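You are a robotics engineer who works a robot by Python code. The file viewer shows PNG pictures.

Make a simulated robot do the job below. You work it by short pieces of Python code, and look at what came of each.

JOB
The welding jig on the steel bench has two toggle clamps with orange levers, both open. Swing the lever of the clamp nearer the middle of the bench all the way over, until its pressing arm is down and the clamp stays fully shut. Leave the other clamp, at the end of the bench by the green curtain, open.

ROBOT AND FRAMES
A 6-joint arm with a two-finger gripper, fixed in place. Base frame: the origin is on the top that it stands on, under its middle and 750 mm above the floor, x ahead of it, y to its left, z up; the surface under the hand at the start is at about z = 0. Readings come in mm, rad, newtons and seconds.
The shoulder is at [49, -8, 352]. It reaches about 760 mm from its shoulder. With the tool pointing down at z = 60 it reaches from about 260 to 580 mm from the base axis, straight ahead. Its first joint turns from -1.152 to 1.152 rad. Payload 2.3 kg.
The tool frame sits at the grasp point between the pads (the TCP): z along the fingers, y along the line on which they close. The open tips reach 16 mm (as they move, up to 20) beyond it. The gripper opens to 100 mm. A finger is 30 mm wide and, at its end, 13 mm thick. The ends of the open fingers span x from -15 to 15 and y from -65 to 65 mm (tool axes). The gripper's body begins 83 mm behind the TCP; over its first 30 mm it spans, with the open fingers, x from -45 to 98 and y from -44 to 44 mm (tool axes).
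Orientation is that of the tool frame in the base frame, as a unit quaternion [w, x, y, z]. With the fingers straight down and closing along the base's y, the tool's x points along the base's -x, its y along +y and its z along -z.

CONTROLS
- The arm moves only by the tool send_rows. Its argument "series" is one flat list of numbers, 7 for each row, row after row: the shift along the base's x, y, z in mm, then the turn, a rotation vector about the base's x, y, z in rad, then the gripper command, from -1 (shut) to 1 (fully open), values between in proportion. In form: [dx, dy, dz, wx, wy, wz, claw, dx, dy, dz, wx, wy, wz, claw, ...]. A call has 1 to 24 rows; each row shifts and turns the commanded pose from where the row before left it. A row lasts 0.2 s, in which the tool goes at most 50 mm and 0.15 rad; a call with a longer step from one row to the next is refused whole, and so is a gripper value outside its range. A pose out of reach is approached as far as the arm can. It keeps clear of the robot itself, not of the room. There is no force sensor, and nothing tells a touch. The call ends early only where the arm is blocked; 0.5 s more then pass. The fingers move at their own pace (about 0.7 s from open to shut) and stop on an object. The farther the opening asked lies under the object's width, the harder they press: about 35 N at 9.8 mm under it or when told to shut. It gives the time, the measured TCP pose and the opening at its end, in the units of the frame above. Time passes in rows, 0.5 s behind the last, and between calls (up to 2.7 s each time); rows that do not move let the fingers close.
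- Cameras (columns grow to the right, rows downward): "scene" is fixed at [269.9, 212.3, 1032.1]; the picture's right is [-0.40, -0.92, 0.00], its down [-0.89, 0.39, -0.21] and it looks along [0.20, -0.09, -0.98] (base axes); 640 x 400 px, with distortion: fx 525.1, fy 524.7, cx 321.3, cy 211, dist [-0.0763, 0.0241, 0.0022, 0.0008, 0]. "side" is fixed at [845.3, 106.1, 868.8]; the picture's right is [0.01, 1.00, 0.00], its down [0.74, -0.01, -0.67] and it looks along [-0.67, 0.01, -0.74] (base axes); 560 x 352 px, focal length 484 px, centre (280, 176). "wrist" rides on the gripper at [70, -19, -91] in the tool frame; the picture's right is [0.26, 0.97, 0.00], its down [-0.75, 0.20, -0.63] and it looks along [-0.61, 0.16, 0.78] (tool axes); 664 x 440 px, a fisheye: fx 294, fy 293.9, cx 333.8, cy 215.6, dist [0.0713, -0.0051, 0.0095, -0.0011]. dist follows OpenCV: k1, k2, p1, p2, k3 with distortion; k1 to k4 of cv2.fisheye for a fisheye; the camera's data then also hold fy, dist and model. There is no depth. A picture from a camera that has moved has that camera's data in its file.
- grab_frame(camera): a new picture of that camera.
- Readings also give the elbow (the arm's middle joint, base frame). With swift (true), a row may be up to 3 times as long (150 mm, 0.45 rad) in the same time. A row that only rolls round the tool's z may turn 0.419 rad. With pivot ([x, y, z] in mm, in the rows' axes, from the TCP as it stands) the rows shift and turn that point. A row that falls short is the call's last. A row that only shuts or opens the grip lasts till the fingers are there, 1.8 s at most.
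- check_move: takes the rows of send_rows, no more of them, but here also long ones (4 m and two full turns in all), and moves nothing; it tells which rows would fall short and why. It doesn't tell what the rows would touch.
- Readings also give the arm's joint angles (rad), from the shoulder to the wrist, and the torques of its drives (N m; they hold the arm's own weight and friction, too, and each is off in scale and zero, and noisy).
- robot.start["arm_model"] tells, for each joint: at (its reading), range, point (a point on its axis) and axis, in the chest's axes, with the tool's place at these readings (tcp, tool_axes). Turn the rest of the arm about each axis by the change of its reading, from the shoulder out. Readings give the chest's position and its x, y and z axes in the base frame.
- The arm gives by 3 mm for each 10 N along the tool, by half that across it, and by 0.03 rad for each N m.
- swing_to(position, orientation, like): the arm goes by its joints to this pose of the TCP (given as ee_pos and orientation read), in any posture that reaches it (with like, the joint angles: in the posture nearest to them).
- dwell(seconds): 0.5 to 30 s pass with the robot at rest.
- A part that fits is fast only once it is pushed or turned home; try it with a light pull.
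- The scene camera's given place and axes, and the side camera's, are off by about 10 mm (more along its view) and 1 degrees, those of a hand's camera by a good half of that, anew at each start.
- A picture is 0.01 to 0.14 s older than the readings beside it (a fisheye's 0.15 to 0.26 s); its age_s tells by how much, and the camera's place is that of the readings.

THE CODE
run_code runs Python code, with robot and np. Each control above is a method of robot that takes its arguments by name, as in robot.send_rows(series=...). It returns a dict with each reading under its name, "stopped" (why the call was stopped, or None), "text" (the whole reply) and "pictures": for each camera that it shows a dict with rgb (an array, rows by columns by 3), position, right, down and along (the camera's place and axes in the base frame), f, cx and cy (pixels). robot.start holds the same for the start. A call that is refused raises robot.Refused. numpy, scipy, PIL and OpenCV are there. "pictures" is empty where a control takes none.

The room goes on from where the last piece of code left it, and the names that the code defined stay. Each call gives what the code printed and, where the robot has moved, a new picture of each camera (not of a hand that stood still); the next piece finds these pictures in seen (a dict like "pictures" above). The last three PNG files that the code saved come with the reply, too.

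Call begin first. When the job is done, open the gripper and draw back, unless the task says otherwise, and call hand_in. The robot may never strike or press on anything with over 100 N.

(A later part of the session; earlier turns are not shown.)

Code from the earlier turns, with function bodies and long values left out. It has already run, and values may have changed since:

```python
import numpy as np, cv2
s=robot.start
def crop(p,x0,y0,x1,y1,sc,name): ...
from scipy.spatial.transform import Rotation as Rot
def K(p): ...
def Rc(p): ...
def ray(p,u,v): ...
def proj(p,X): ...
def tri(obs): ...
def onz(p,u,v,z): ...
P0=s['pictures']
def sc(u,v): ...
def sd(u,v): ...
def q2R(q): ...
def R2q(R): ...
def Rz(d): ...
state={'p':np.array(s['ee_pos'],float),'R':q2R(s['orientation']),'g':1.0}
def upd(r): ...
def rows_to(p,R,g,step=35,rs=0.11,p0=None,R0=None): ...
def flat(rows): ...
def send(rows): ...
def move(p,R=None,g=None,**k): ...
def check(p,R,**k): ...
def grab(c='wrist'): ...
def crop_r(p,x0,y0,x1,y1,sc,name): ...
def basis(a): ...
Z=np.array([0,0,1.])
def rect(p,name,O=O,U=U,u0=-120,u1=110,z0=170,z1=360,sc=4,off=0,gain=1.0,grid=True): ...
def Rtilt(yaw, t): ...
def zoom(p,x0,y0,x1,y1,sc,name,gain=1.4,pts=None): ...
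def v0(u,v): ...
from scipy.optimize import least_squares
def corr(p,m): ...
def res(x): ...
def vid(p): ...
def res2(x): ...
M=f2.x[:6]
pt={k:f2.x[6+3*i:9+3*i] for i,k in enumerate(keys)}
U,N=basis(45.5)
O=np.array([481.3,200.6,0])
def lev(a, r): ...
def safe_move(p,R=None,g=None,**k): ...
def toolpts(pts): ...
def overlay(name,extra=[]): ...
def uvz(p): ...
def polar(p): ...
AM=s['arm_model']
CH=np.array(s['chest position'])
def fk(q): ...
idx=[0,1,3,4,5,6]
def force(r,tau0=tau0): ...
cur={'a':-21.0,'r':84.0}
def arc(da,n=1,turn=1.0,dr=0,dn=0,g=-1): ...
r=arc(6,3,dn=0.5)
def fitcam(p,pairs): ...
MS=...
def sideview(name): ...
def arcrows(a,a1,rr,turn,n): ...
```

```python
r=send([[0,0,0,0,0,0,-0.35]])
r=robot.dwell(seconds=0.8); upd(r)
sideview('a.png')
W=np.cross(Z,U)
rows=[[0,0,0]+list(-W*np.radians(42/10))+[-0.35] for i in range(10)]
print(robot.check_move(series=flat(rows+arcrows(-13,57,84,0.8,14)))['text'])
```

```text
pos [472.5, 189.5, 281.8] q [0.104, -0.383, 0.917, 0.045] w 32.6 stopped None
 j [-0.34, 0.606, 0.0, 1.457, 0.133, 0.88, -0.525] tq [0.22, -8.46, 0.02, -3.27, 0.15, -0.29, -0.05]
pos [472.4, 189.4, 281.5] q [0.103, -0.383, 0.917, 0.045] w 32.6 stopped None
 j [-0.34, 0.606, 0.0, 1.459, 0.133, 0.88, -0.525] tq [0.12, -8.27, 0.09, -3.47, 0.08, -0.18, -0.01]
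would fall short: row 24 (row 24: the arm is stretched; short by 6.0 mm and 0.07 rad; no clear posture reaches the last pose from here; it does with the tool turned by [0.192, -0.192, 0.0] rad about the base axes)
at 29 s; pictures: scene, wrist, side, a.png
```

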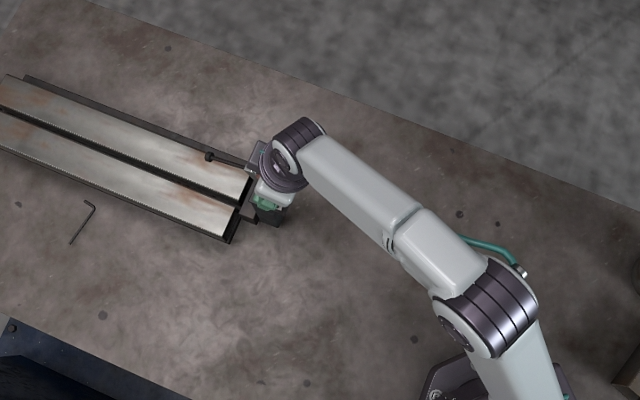

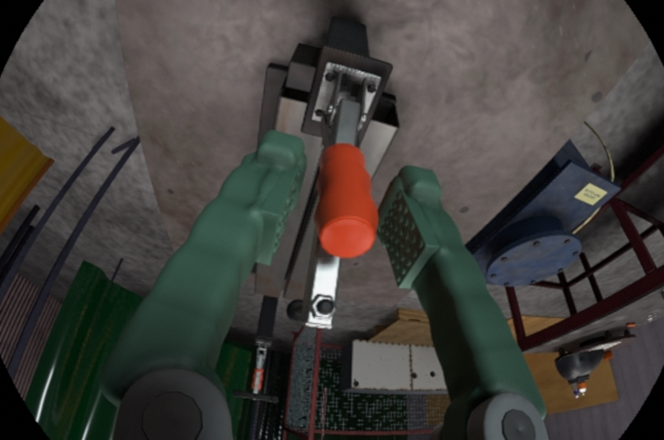

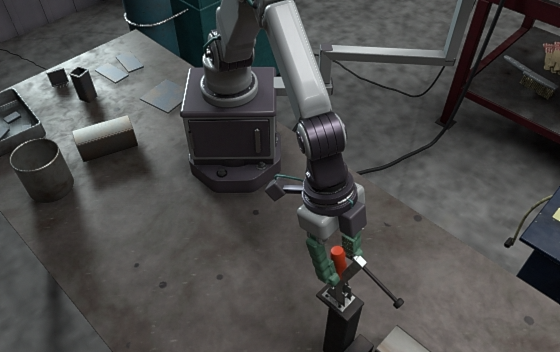

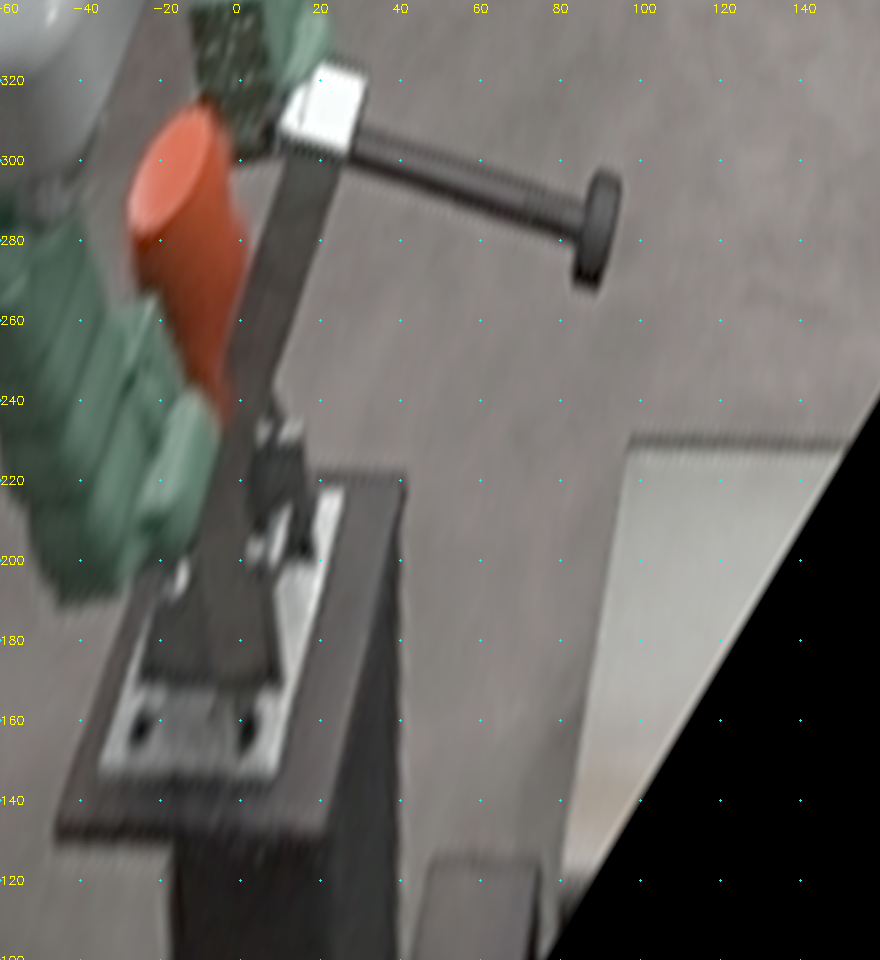

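```python
FREE=[([0.161,0.073,0.0,1.314,0.0,1.756,-0.161],[-0.05,-4.51,0.13,-3.19,-0.03,0.04,-0.02]),
([-0.311,0.606,0.0,0.641,-0.003,1.902,-0.305],[0.41,-8.34,0.02,-2.95,0.07,-0.02,0.02]),
([-0.635,0.613,0.0,0.724,-0.009,1.801,1.442],[0.28,-8.07,0.25,-3.06,0.12,-0.06,-0.04]),
([-0.597,0.672,0.0,1.405,-0.007,1.059,1.407],[0.05,-9.1,0.08,-3.23,-0.01,0.1,0.02]),
([-0.766,0.747,0.0,1.51,-0.543,0.96,1.904],[0.04,-8.61,0.11,-3.2,-0.31,0.25,-0.03]),
([-0.606,0.627,0.0,0.775,0.007,1.735,1.407],[0.06,-8.13,0.15,-3.2,-0.06,0.02,-0.06]),
([-0.328,0.555,0.0,0.867,0.002,1.714,-0.449],[-0.16,-7.66,0.12,-3.15,-0.09,-0.05,0.04]),
([-0.244,0.878,0.0,0.307,0.002,1.948,-1.454],[0.02,-9.87,0.06,-3.1,-0.06,-0.09,0.04]),
([-0.176,0.944,0.0,0.826,0.079,1.412,-2.019],[-0.48,-10.19,-0.01,-3.66,-0.03,-0.02,0.03]),
([-0.176,0.668,0.0,0.866,0.003,1.602,-1.916],[0.0,-8.39,0.04,-3.81,-0.01,0.09,-0.05]),
([-0.169,0.426,0.0,1.215,0.166,1.452,-1.244],[0.08,-7.87,0.1,-3.29,0.18,-0.11,-0.07]),
([-0.267,0.311,0.0,1.644,0.232,0.878,-0.648],[0.21,-7.0,0.16,-3.53,0.25,-0.38,-0.05]),
([-0.288,0.417,0.0,1.681,0.258,0.737,-0.674],[0.03,-7.8,0.15,-3.38,0.17,-0.38,0.03]),
([-0.304,0.51,0.0,1.693,0.298,0.628,-0.707],[0.03,-7.77,0.07,-3.61,0.1,-0.28,0.03]),
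([-0.34,0.606,0.0,1.459,0.133,0.88,-0.525],[0.12,-8.27,0.09,-3.47,0.08,-0.18,-0.01])]
rows=[[0,0,0]+list(-W*np.radians(47/16))+[-0.2] for i in range(16)]
t=robot.check_move(series=flat(rows))['text']; print(t)
assert 'every row' in t
send([[0,0,0,0,0,0,-0.2]])
for k in range(4):
    r=send(rows[4*k:4*k+4]); FREE.append((r['joint angles'],r['joint torques'])); print(polar(state['p']))
```

```text
every row is in reach
pos [472.5, 189.4, 281.5] q [0.103, -0.383, 0.917, 0.045] w 39.4 stopped None
 j [-0.34, 0.606, 0.0, 1.459, 0.133, 0.88, -0.525] tq [0.12, -8.4, 0.12, -3.42, 0.09, -0.17, 0.01]
pos [472.1, 191.0, 282.5] q [0.198, -0.377, 0.901, 0.085] w 39.4 stopped None
 j [-0.3, 0.511, 0.0, 1.695, 0.377, 0.579, -0.773] tq [-0.15, -8.06, 0.21, -3.26, 0.22, -0.37, -0.02]
(-12.6, 86.1, np.float64(0.2))
pos [473.7, 190.7, 281.7] q [0.289, -0.366, 0.876, 0.124] w 39.4 stopped None
 j [-0.253, 0.466, 0.0, 1.888, 0.977, 0.386, -1.388] tq [0.22, -7.5, 0.09, -3.37, 0.25, -0.01, -0.05]
(-12.1, 85.1, np.float64(1.5))
pos [472.0, 191.3, 281.4] q [0.377, -0.354, 0.841, 0.16] w 39.4 stopped None
 j [-0.209, 0.468, 0.0, 2.049, 1.836, 0.447, -2.279] tq [0.13, -7.49, 0.09, -3.28, 0.2, 0.61, 0.05]
(-12.7, 85.0, np.float64(-0.1))
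pos [472.6, 190.6, 282.1] q [0.463, -0.335, 0.796, 0.197] w 39.4 stopped None
 j [-0.166, 0.529, 0.0, 2.175, 2.257, 0.731, -2.749] tq [0.33, -6.53, 0.05, -2.4, 0.31, 1.0, -0.07]
(-12.6, 85.7, np.float64(0.8))
at 35 s; pictures: scene, wrist, side
```

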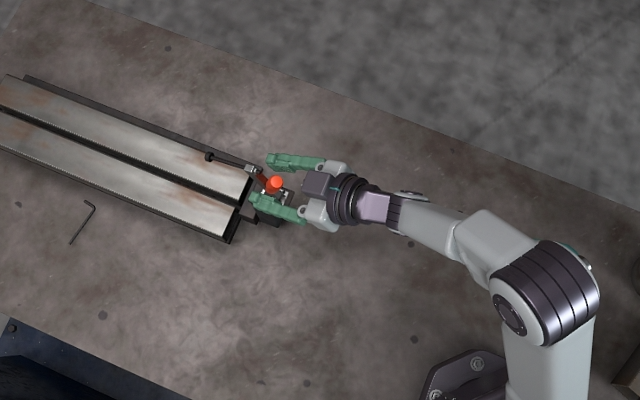

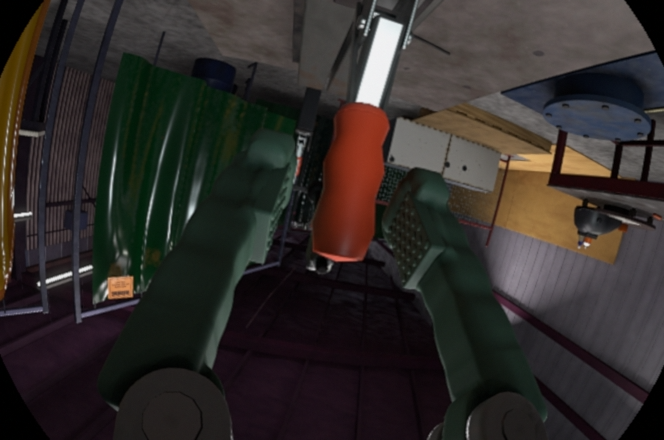

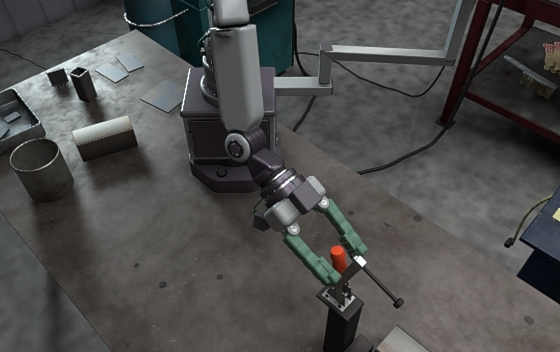

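```python
def greg(q):
    # regressor of gravity torques: per link mass and first moment
    R=Rot.identity(); t=np.zeros(3); ax=[];ps=[];Rs=[]
    for i in idx:
        a=np.array(AM['axis'][i]); p=np.array(AM['point'][i])
        A=R.apply(a); P=R.apply(p)+t; ax.append(A); ps.append(P/1000)
        Ri=Rot.from_rotvec(A/np.linalg.norm(A)*(q[i]-AM['at'][i])); t=Ri.apply(t-P)+P; R=Ri*R; Rs.append(R.as_matrix())
    Y=np.zeros((6,30))
    for k in range(6):
        for j in range(k+1):
            v=np.cross(Z*9.81,ax[j])   # tau = ax . (c x mg z) = c . (z x ax)
            Y[j,4*k]=v@(ps[k]-ps[j]); Y[j,4*k+1:4*k+4]=0.1*v@Rs[k]
    Y[:,24:]=np.eye(6)*0.2
    return Y
Wt=np.array([1/.3,1/.4,1/.25,1/.08,1/.08,1/.05])
A=np.vstack([greg(q)*Wt[:,None] for q,t in FREE]); b=np.concatenate([np.array(t)[idx]*Wt for q,t in FREE])
th=np.linalg.solve(A.T@A+np.eye(30)*0.5,A.T@b)
print(((A@th-b).reshape(-1,6)/Wt).std(0))
def force(r):
    tcp,J,R,_,_=fk(r['joint angles']); d=np.array(r['joint torques'])[idx]-greg(r['joint angles'])@th
    Wf=np.array([1/.4,1/.6,1/.4,1/.25,1/.25,1/.2])
    F=np.linalg.lstsq((J[:3].T)*Wf[:,None],d*Wf,rcond=None)[0]
    return np.array([F@U,F@N,F[2]]).round(1)
print(force(r))
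r=send([[0,0,0,0,0,0,-1]]); print(polar(state['p']),force(r))
cur['r']=85.3
r=arc(5,3); r=arc(5,3)
sideview('a.png');
```

```text
[0.19255247 0.31381036 0.18232627 0.06033905 0.05884426 0.04012363]
[ 0.1  0.4 -0.8]
pos [472.5, 190.7, 281.8] q [0.463, -0.335, 0.796, 0.197] w 14.5 stopped None
 j [-0.164, 0.529, 0.0, 2.173, 2.255, 0.731, -2.747] tq [0.39, -7.26, -0.01, -2.84, 0.38, 0.96, -0.01]
(-12.7, 85.4, np.float64(0.7)) [0.3 0.8 0.1]
pos [478.5, 195.3, 282.5] q [0.427, -0.343, 0.816, 0.183] w 14.5 stopped None
 j [-0.192, 0.504, 0.0, 2.1, 2.121, 0.585, -2.576] tq [0.26, -7.11, 0.2, -2.85, 0.33, 0.67, -0.09]
  cmd -8.0 85.3 meas (-7.6, 84.7, np.float64(1.7)) F(u,n,z) [ 0.2  0.6 -0.6]
pos [482.5, 200.4, 284.1] q [0.39, -0.35, 0.835, 0.167] w 14.5 stopped None
 j [-0.222, 0.497, 0.0, 2.012, 1.894, 0.459, -2.316] tq [-1.28, -7.01, 0.04, -3.24, 0.14, 0.88, -0.02]
  cmd -3.0 85.3 meas (-3.2, 85.7, np.float64(1.0)) F(u,n,z) [ 2.9 -1.4 -1.4]
at 38 s; pictures: scene, wrist, side, a.png
```

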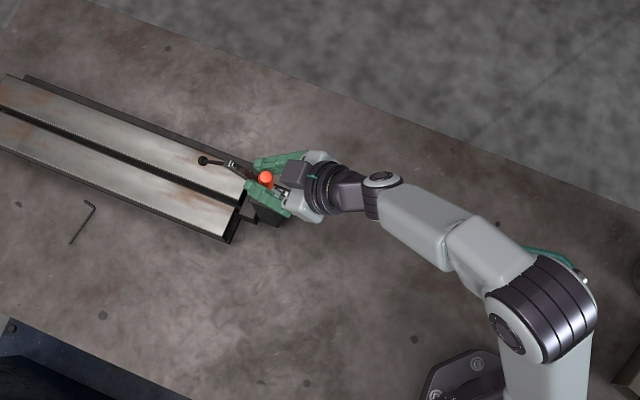

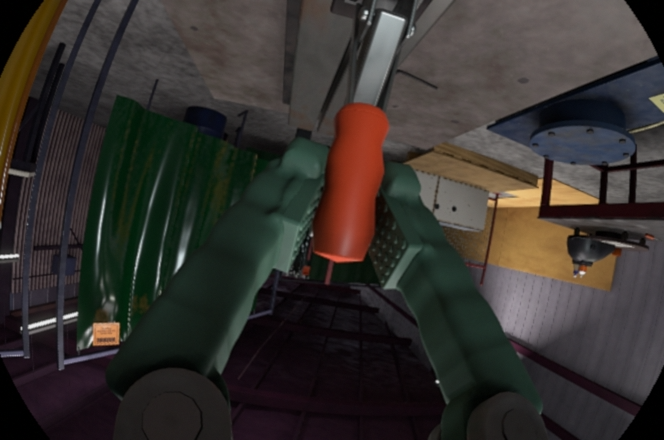

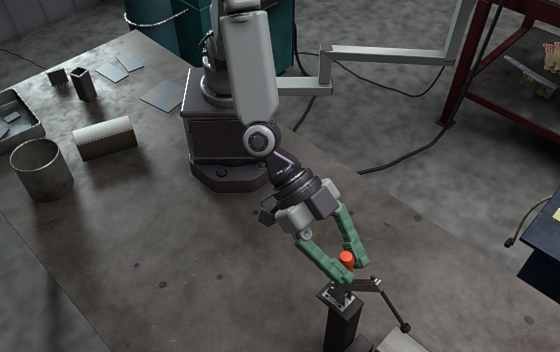

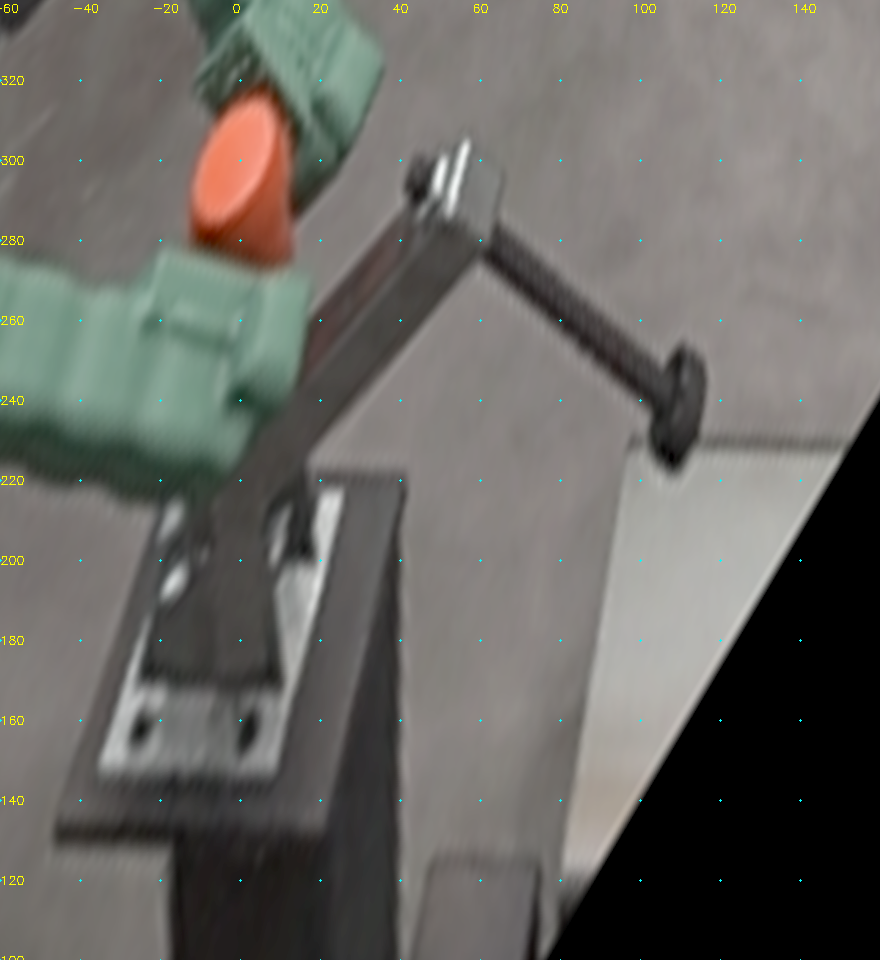

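```python
def ftan(r):
    F=force(r); a=np.radians(cur['a']); return round(F[0]*np.cos(a)-F[2]*np.sin(a),1),round(F[0]*np.sin(a)+F[2]*np.cos(a),1),F[1]
for k in range(7):
    r=arc(4,3); F=ftan(r); print('  tan,rad,n',F)
    if np.linalg.norm(F)>15 or r['stopped']: break
sideview('a.png');
```

```text
pos [486.1, 204.2, 283.0] q [0.362, -0.355, 0.848, 0.155] w 14.5 stopped None
 j [-0.243, 0.501, 0.0, 1.944, 1.642, 0.394, -2.047] tq [-1.11, -7.07, 0.17, -3.15, 0.09, 0.64, -0.02]
  cmd 1.0 85.3 meas (0.3, 84.5, np.float64(0.9)) F(u,n,z) [ 2.1 -1.4 -1.4]
  tan,rad,n (np.float64(2.1), np.float64(-1.4), np.float64(-1.4))
pos [491.5, 209.2, 283.4] q [0.33, -0.36, 0.861, 0.141] w 14.5 stopped None
 j [-0.265, 0.513, 0.0, 1.859, 1.283, 0.363, -1.669] tq [-1.65, -7.61, 0.06, -3.1, 0.29, 0.43, -0.06]
  cmd 5.0 85.3 meas (5.2, 85.3, np.float64(1.2)) F(u,n,z) [ 2.  -2.3 -0.9]
  tan,rad,n (np.float64(2.1), np.float64(-0.7), np.float64(-2.3))
pos [494.7, 213.3, 283.5] q [0.301, -0.364, 0.872, 0.127] w 14.5 stopped None
 j [-0.286, 0.534, 0.0, 1.775, 0.944, 0.38, -1.316] tq [-1.36, -6.76, 0.04, -3.42, 0.31, 0.32, 0.03]
  cmd 9.0 85.3 meas (8.7, 86.0, np.float64(0.7)) F(u,n,z) [ 3.1 -1.8 -2.6]
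  tan,rad,n (np.float64(3.5), np.float64(-2.1), np.float64(-1.8))
pos [500.7, 217.6, 283.1] q [0.271, -0.369, 0.882, 0.115] w 14.5 stopped None
 j [-0.307, 0.564, 0.0, 1.681, 0.665, 0.442, -1.026] tq [-1.32, -7.18, 0.16, -3.24, 0.39, 0.22, 0.0]
  cmd 13.0 85.3 meas (13.4, 87.0, np.float64(1.9)) F(u,n,z) [ 1.6 -2.3 -2. ]
  tan,rad,n (np.float64(2.0), np.float64(-1.6), np.float64(-2.3))
pos [502.8, 222.2, 280.1] q [0.24, -0.371, 0.891, 0.101] w 14.5 stopped None
 j [-0.328, 0.602, 0.0, 1.58, 0.461, 0.531, -0.813] tq [-2.06, -7.65, 0.11, -3.36, 0.59, 0.03, -0.04]
  cmd 17.0 85.3 meas (17.0, 85.3, np.float64(0.2)) F(u,n,z) [ 2.4 -3.3 -1.8]
  tan,rad,n (np.float64(2.8), np.float64(-1.0), np.float64(-3.3))
pos [508.2, 225.3, 279.3] q [0.207, -0.375, 0.899, 0.088] w 14.5 stopped None
 j [-0.346, 0.644, 0.0, 1.475, 0.328, 0.632, -0.672] tq [-0.96, -8.28, 0.07, -2.91, 0.45, -0.11, -0.05]
  cmd 21.0 85.3 meas (21.0, 86.5, np.float64(1.9)) F(u,n,z) [ 0.1 -2.  -1.3]
  tan,rad,n (np.float64(0.6), np.float64(-1.2), np.float64(-2.0))
pos [511.8, 229.2, 277.2] q [0.177, -0.378, 0.906, 0.074] w 14.5 stopped None
 j [-0.361, 0.696, 0.0, 1.358, 0.236, 0.747, -0.576] tq [-1.46, -7.77, 0.06, -3.1, 0.37, -0.12, 0.02]
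  cmd 25.0 85.3 meas (24.8, 86.7, np.float64(1.7)) F(u,n,z) [ 1.5 -2.2 -2.7]
  tan,rad,n (np.float64(2.5), np.float64(-1.8), np.float64(-2.2))
at 45 s; pictures: scene, wrist, side, a.png
```

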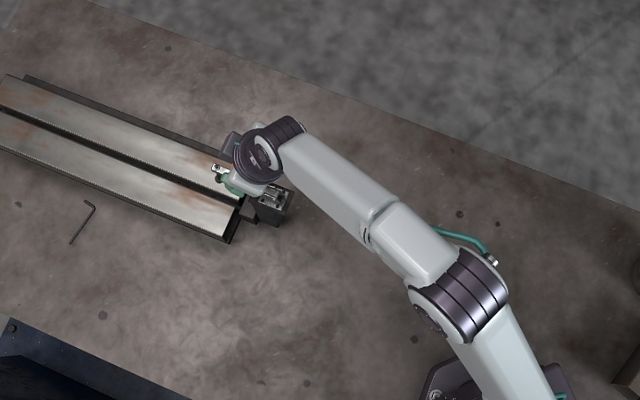

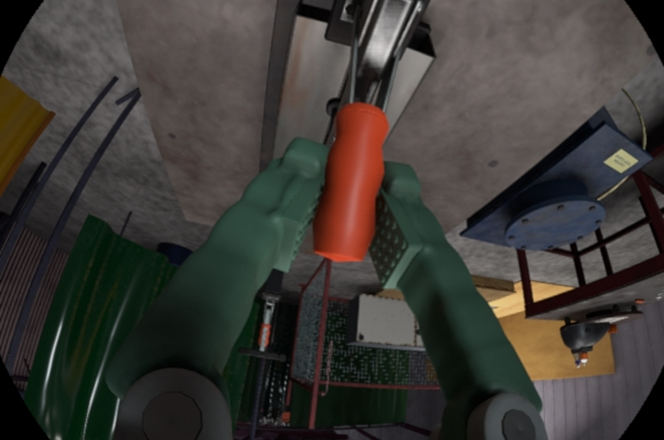

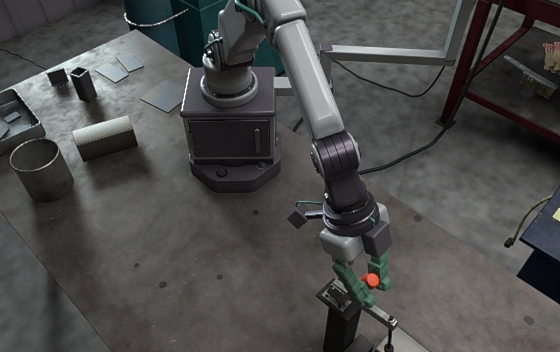

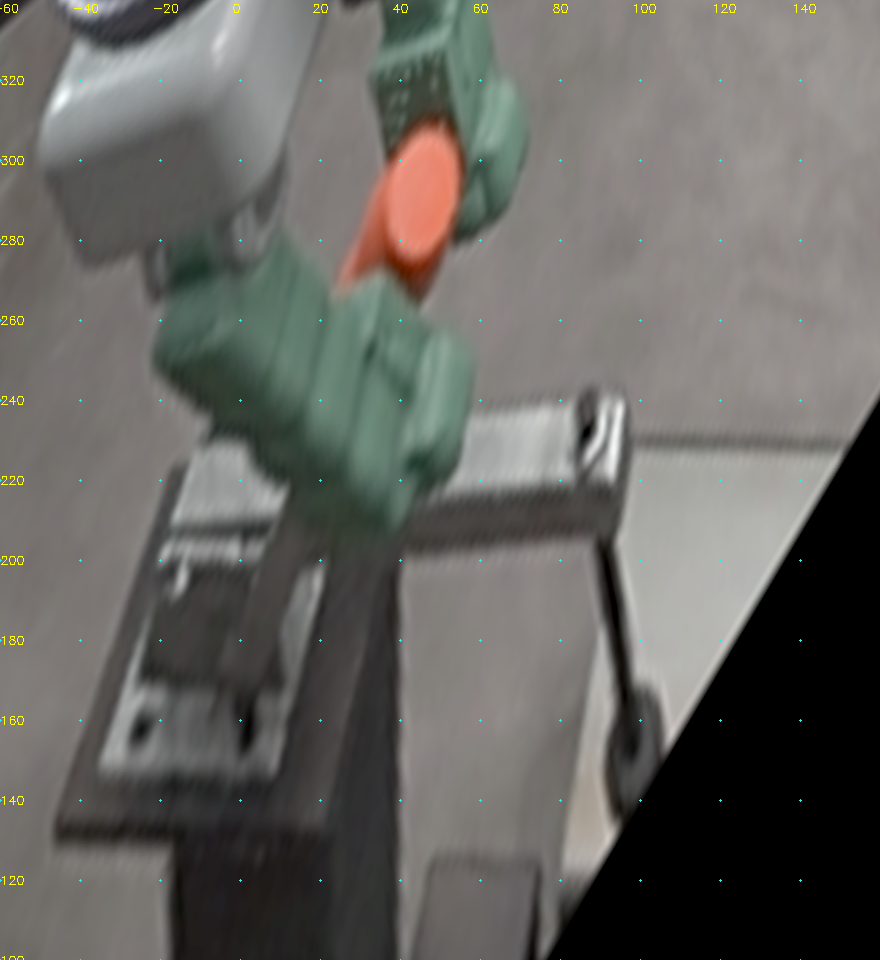

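```python
import io,contextlib
log=[]
def step(da,n=2,turn=0.75,**k):
    with contextlib.redirect_stdout(io.StringIO()): r=arc(da,n,turn=turn,**k)
    F=np.array(ftan(r)); pm=polar(state['p']); log.append((cur['a'],pm,F))
    print(round(cur['a'],1),'meas',np.array(pm),'F tan,rad,n',F,'w',r['width'],r['stopped'],r['joint torques']); return r,F
for k in range(9):
    r,F=step(2)
    if np.linalg.norm(F)>18 or r['stopped']: break
sideview('a.png');
```

```text
27.0 meas [27.2 85.7  0.8] F tan,rad,n [ 2.1 -2.1 -2.1] w 14.5 None [-1.21, -7.57, 0.04, -3.15, 0.39, 0.08, 0.08]
29.0 meas [28.3 85.1  1.7] F tan,rad,n [ 3.1 -1.4 -1.6] w 14.5 None [-1.19, -7.86, 0.05, -3.56, 0.37, -0.2, 0.06]
31.0 meas [31.6 86.9  3.3] F tan,rad,n [ 2.7 -1.3 -2.7] w 14.5 None [-1.84, -8.2, 0.06, -3.21, 0.38, -0.12, 0.04]
33.0 meas [33.4 85.8  1.5] F tan,rad,n [ 2.7 -1.2 -5.9] w 14.5 None [-3.58, -8.17, 0.1, -2.91, 0.84, 0.21, 0.0]
35.0 meas [34.8 85.7  1.3] F tan,rad,n [ 1.8 -1.9 -2.4] w 14.5 None [-1.44, -8.23, 0.17, -3.01, 0.32, 0.12, 0.01]
37.0 meas [35.5 87.3  0.7] F tan,rad,n [ 2.5 -2.2 -2.5] w 14.5 None [-1.44, -7.89, 0.05, -2.94, 0.48, 0.14, 0.03]
39.0 meas [38.3 87.4  1.6] F tan,rad,n [ 0.4 -2.6 -3.6] w 14.5 None [-1.58, -8.88, 0.02, -2.12, 0.6, 0.37, -0.13]
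41.0 meas [40.6 86.9  1.5] F tan,rad,n [ 1.6 -1.4 -4.9] w 14.5 None [-2.8, -9.21, 0.19, -2.45, 0.78, 0.17, 0.05]
43.0 meas [42.  86.5  1.7] F tan,rad,n [ 1.6 -1.8 -3.8] w 14.5 None [-2.17, -8.68, 0.23, -2.97, 0.54, 0.34, 0.03]
at 52 s; pictures: scene, wrist, side, a.png
```

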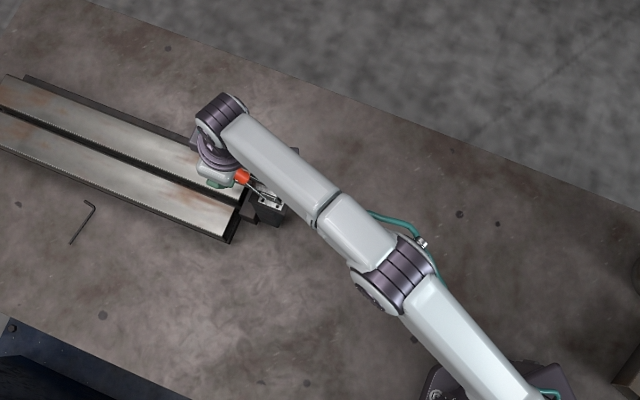

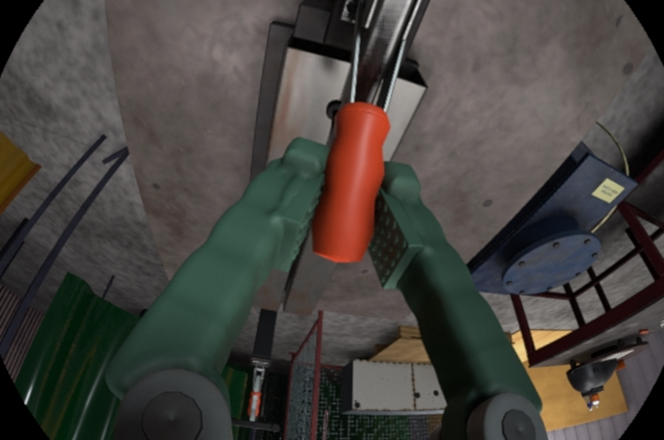

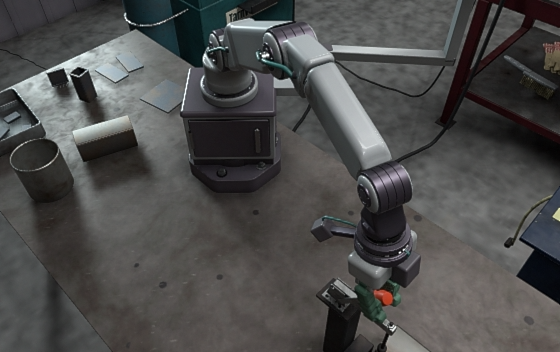

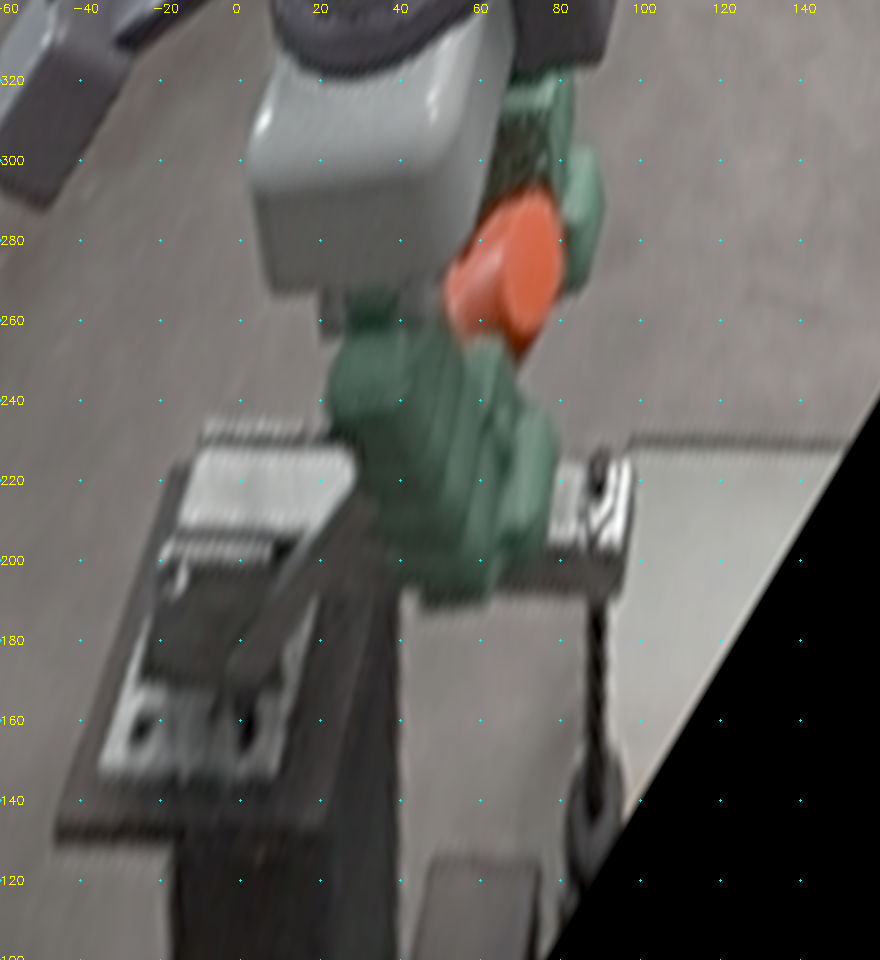

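```python
for k in range(6):
    r,F=step(1.5,turn=0.4,dn=0.1)
    if np.linalg.norm(F)>14 or r['stopped']: break
print(r['joint angles'])
sideview('a.png');
```

```text
44.5 meas [44.6 86.8  2.3] F tan,rad,n [ 2.6 -2.2 -2.7] w 14.5 None [-1.58, -8.24, -0.01, -2.83, 0.43, 0.23, -0.01]
46.0 meas [46.1 87.3  1.8] F tan,rad,n [ 2.3 -2.5 -2.7] w 14.5 None [-1.26, -8.77, 0.23, -2.22, 0.66, 0.17, -0.02]
47.5 meas [46.1 87.3  1.8] F tan,rad,n [ 8.  -1.2 -1.7] w 14.5 None [-1.73, -7.04, 0.19, -2.8, 0.72, -0.63, 0.04]
49.0 meas [46.4 87.2  1.9] F tan,rad,n [14.8  2.6 -0.3] w 14.0 None [-2.45, -6.92, 0.0, -3.06, 0.99, -2.3, 0.05]
[-0.421, 1.058, 0.0, 0.639, 0.045, 1.353, -0.379]
at 54 s; pictures: scene, wrist, side, a.png
```

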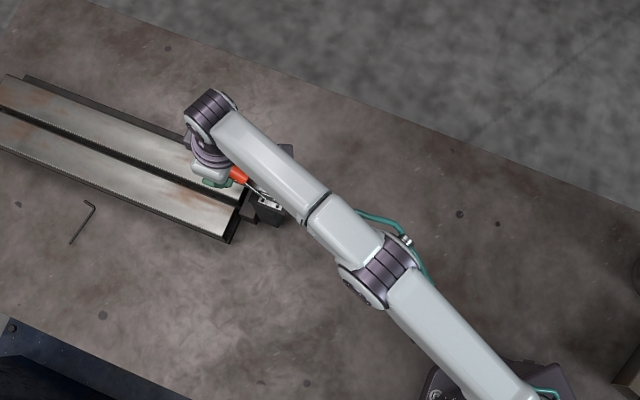

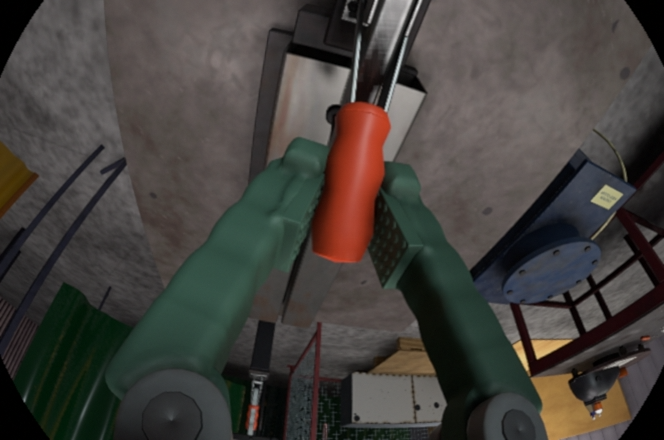

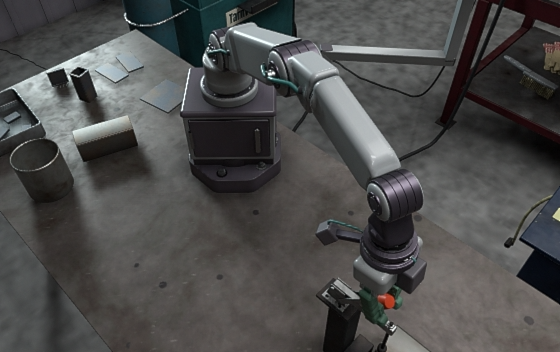

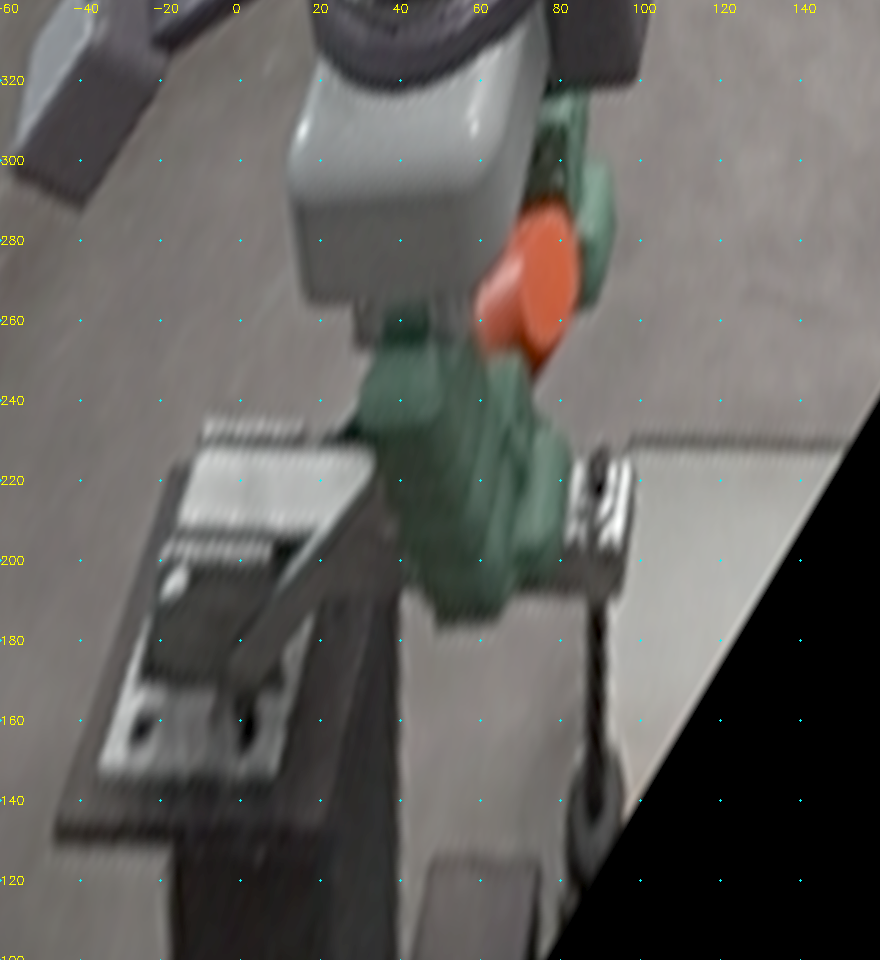

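```python
def orange(p,box):
    x0,y0,x1,y1=box; im=p['rgb'][y0:y1,x0:x1].astype(float)
    w=np.clip((im[...,0]-im[...,1]-25)/40,0,1); yy,xx=np.mgrid[y0:y1,x0:x1]
    return np.array([(w*xx).sum()/w.sum(),(w*yy).sum()/w.sum(),w.sum()]).round(2)
print(orange(grab('side'),(360,280,420,330)),orange(grab('scene'),(215,155,265,200)))
for k in range(3):
    r,F=step(1.2,turn=0.0)
    print('   ',orange(grab('side'),(360,280,420,330)),orange(grab('scene'),(215,155,265,200)))
    if np.linalg.norm(F)>27 or r['stopped']: break
sideview('a.png');
```

```text
[386.79 300.21 183.7 ] [238.08 174.8  228.2 ]
50.2 meas [46.5 87.3  1.8] F tan,rad,n [20.7  2.2 -0.6] w 14.0 None [-3.24, -4.29, 0.16, -2.5, 1.25, -2.74, 0.07]
    [387.   300.46 175.88] [237.94 174.72 231.08]
51.4 meas [49.  86.8  0.5] F tan,rad,n [10.2  0.3 -1.9] w 8.9 None [-2.12, -6.65, 0.03, -3.0, 1.06, -0.97, -0.01]
    [387.63 301.02 153.98] [237.48 174.7  235.05]
52.6 meas [49.1 86.8  0.6] F tan,rad,n [15.4 -0.2  0.2] w 8.9 None [-1.61, -5.16, 0.15, -1.93, 0.73, -1.75, 0.06]
    [388.38 301.49 131.95] [237.09 174.62 235.3 ]
at 56 s; pictures: scene, wrist, side, a.png
```

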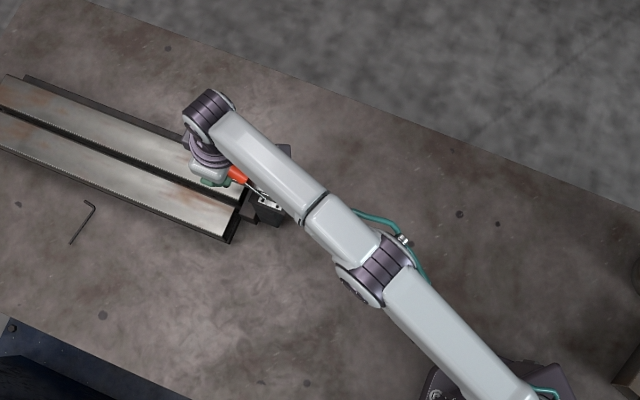

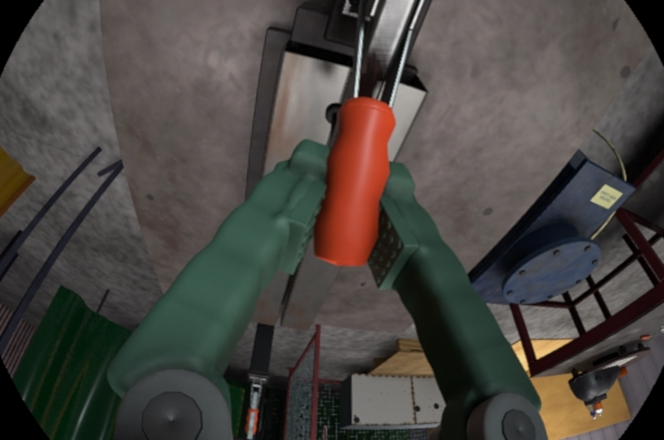

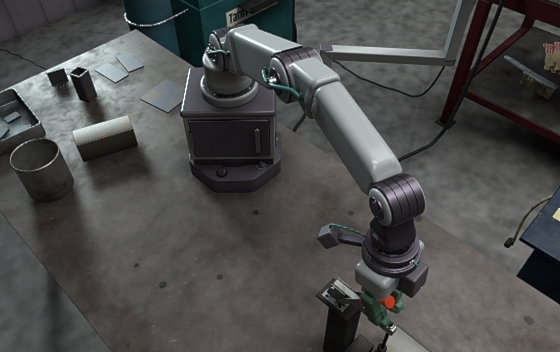

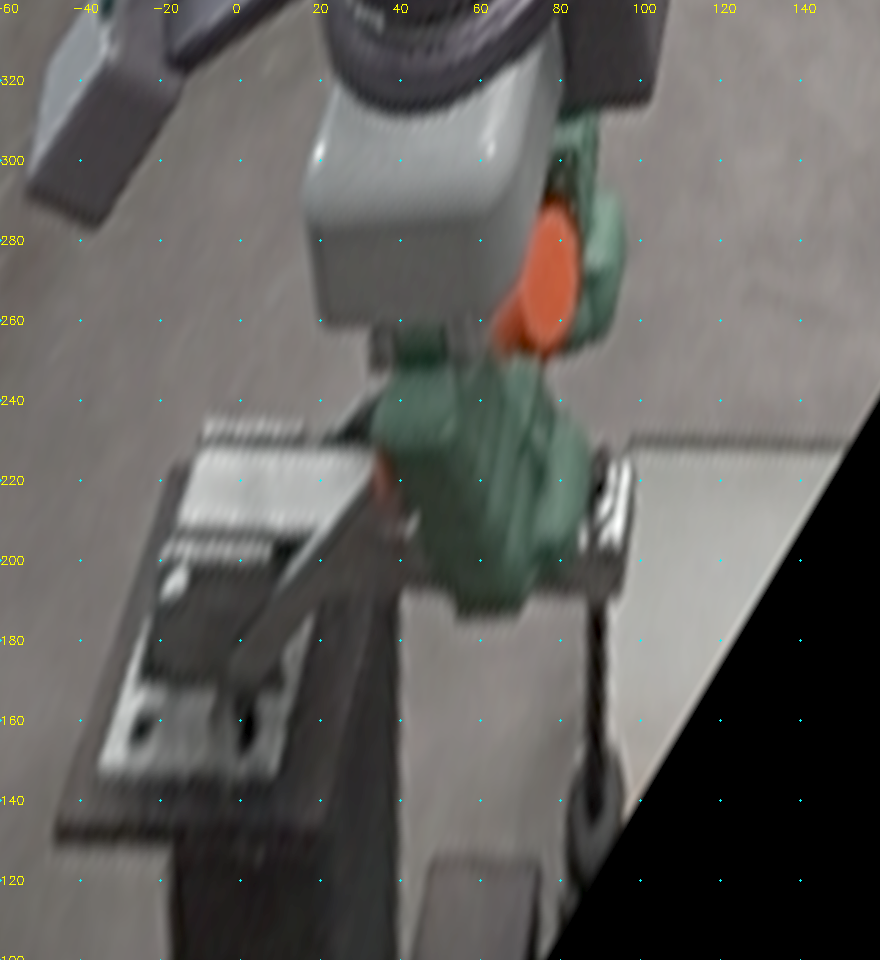

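```python
r,F=step(-2.2,turn=0.0)
r=send([[0,0,0,0,0,0,0.0]])
r=send([[0,0,0,0,0,0,0.0]])
safe_move(state['p']+[-20,-20,35],Rtilt(45.5,15),step=12)
safe_move(state['p']+[-30,-30,50],Rtilt(45.5,15),step=20)
r=robot.dwell(seconds=1.5)
sideview('a.png');
```

```text
50.4 meas [49.2 86.8  0.7] F tan,rad,n [ 5.9 -0.7 -2.4] w 8.9 None [-1.88, -8.27, 0.07, -2.62, 0.77, -0.45, -0.01]
pos [532.5, 251.6, 253.8] q [0.051, -0.385, 0.921, 0.022] w 49.7 stopped None
 j [-0.426, 1.07, 0.0, 0.637, 0.042, 1.332, -0.374] tq [0.07, -11.03, 0.11, -3.38, 0.02, -0.13, 0.01]
pos [532.5, 251.6, 254.0] q [0.052, -0.385, 0.921, 0.023] w 49.7 stopped None
 j [-0.426, 1.07, 0.0, 0.637, 0.042, 1.332, -0.374] tq [0.16, -10.88, 0.19, -3.69, 0.04, -0.07, -0.03]
pos [513.7, 231.3, 288.4] q [0.119, -0.382, 0.915, 0.053] w 49.7 stopped None
 j [-0.382, 0.764, 0.0, 1.134, 0.126, 1.009, -0.464] tq [0.29, -9.86, 0.06, -3.5, 0.19, -0.3, -0.05]
pos [482.8, 200.5, 337.4] q [0.123, -0.386, 0.913, 0.05] w 49.7 stopped None
 j [-0.349, 0.569, 0.0, 1.297, 0.129, 1.038, -0.504] tq [-0.52, -8.35, 0.14, -3.88, 0.02, -0.15, 0.04]
at 62 s; pictures: scene, wrist, side, a.png
```

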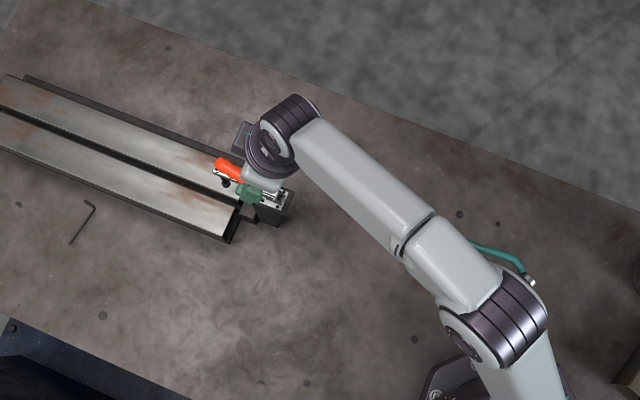

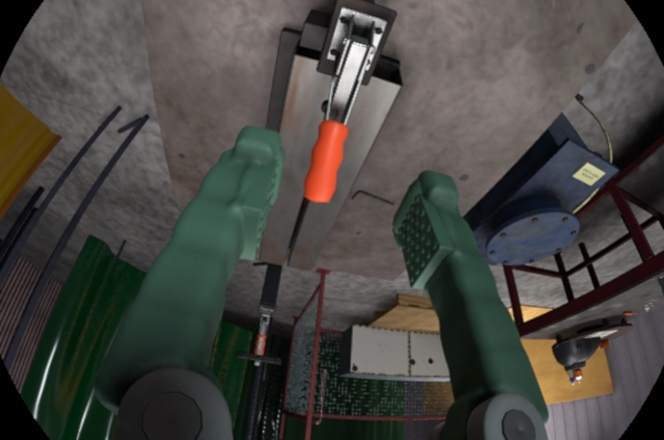

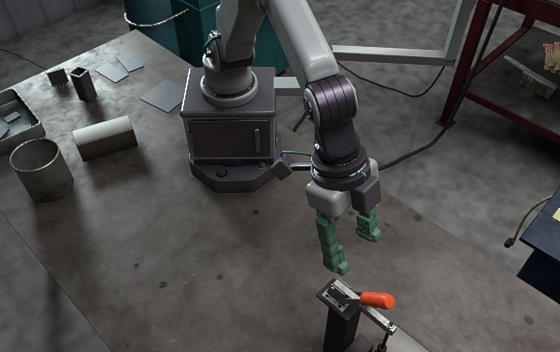

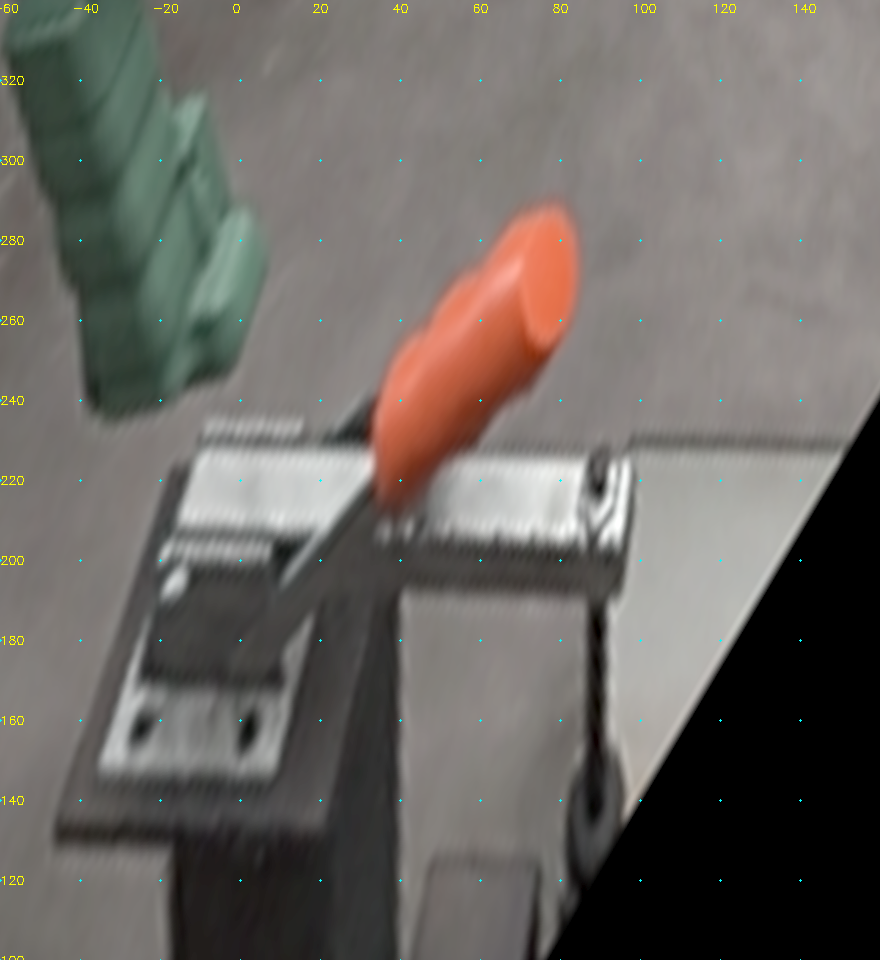

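```python
shut0=grab('side')
safe_move([430,270,380],Rtilt(0,0),g=1)
safe_move([425,305,350],Rtilt(-44.5,10))
safe_move([428,305,215],Rtilt(-44.5,25),step=25)
g=corr(grab(),M); prof0=g
rect(g,'a.png',O=O,U=U,u0=-50,u1=150,z0=100,z1=300,sc=5,gain=1.6);
```

```text
pos [431.0, 270.3, 381.0] q [-0.001, 0.003, 1.0, -0.002] w 100.0 stopped None
 j [-0.562, 0.73, 0.0, 0.792, -0.003, 1.623, 0.565] tq [0.08, -8.82, 0.07, -3.48, 0.08, 0.05, -0.06]
pos [422.8, 305.3, 348.8] q [0.082, 0.375, 0.923, -0.032] w 100.0 stopped None
 j [-0.696, 0.756, 0.0, 0.89, -0.176, 1.477, 1.484] tq [-0.07, -9.81, 0.05, -3.26, -0.2, -0.1, -0.07]
pos [430.8, 304.4, 214.8] q [0.198, 0.369, 0.904, -0.083] w 100.0 stopped None
 j [-0.787, 0.904, 0.0, 1.229, -0.499, 1.065, 1.82] tq [-0.16, -10.12, 0.06, -3.32, -0.31, 0.23, -0.07]
at 68 s; pictures: scene, wrist, side, a.png
```

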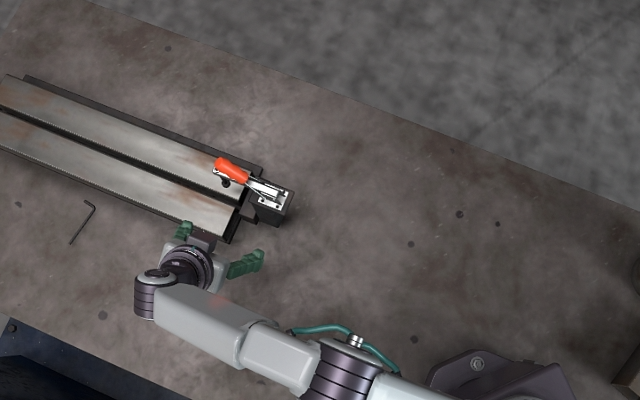

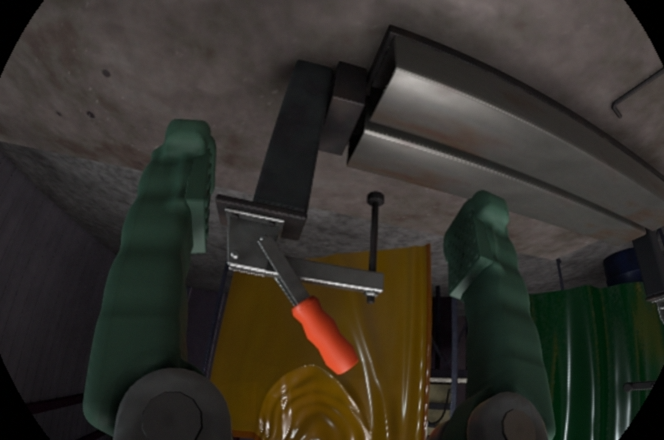

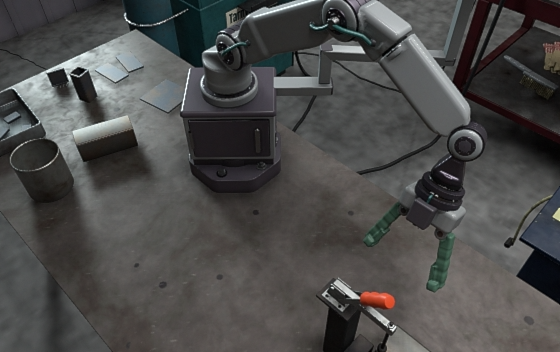

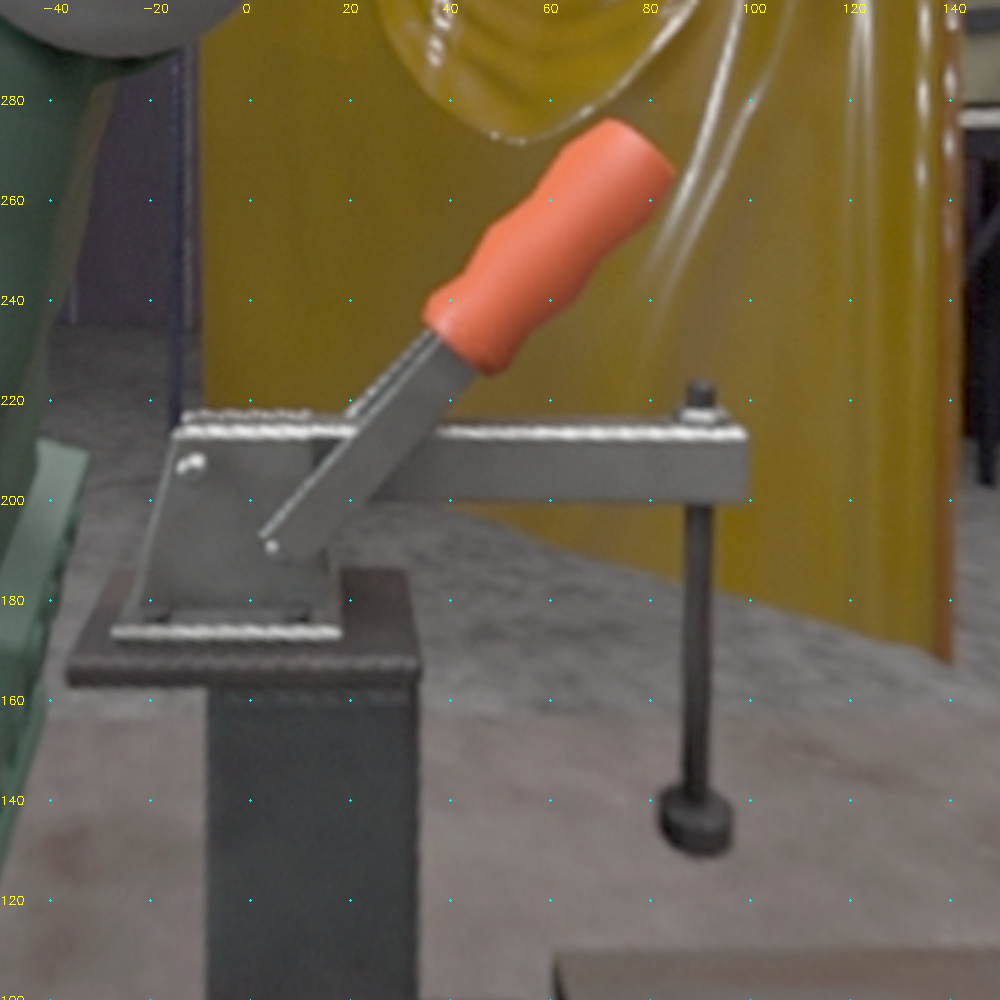

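```python
safe_move([425,300,360],Rtilt(-44.5,10),step=25)
safe_move([450,200,390],Rtilt(45.5,20),g=-1)
D=np.cos(np.radians(43))*U-np.sin(np.radians(43))*Z
HP=O+67.8*U+261*Z+1.0*N
safe_move(HP-75*D,Rtilt(45.5,47),rs=0.06,step=20)
safe_move(HP-42*D,Rtilt(45.5,47),step=10)
print(force(state['r']),uvz(state['p']),uvz(HP-42*D))
sideview('a.png');
```

```text
pos [423.6, 300.4, 362.5] q [0.082, 0.377, 0.922, -0.029] w 100.0 stopped None
 j [-0.688, 0.735, 0.0, 0.878, -0.173, 1.503, 1.473] tq [-0.17, -8.66, -0.03, -3.58, -0.15, 0.08, -0.05]
pos [450.1, 199.1, 388.4] q [0.16, -0.38, 0.908, 0.065] w 0.1 stopped None
 j [-0.356, 0.377, 0.0, 1.424, 0.168, 1.03, -0.503] tq [0.32, -6.6, 0.1, -4.01, 0.11, -0.25, -0.06]
pos [491.4, 209.8, 312.5] q [0.369, -0.355, 0.845, 0.154] w 0.1 stopped None
 j [-0.253, 0.449, 0.0, 1.899, 1.45, 0.389, -1.831] tq [0.18, -7.15, -0.11, -3.19, 0.37, 0.24, -0.05]
pos [507.2, 225.2, 289.0] q [0.369, -0.355, 0.845, 0.154] w 0.1 stopped None
 j [-0.281, 0.552, 0.0, 1.827, 1.545, 0.368, -1.909] tq [0.02, -7.96, 0.04, -3.33, 0.36, 0.28, -0.06]
[ 0.4  0.1 -0.4] [30.2  1.2 90.5] [31.6  1.  91.1]
at 76 s; pictures: scene, wrist, side, a.png
```

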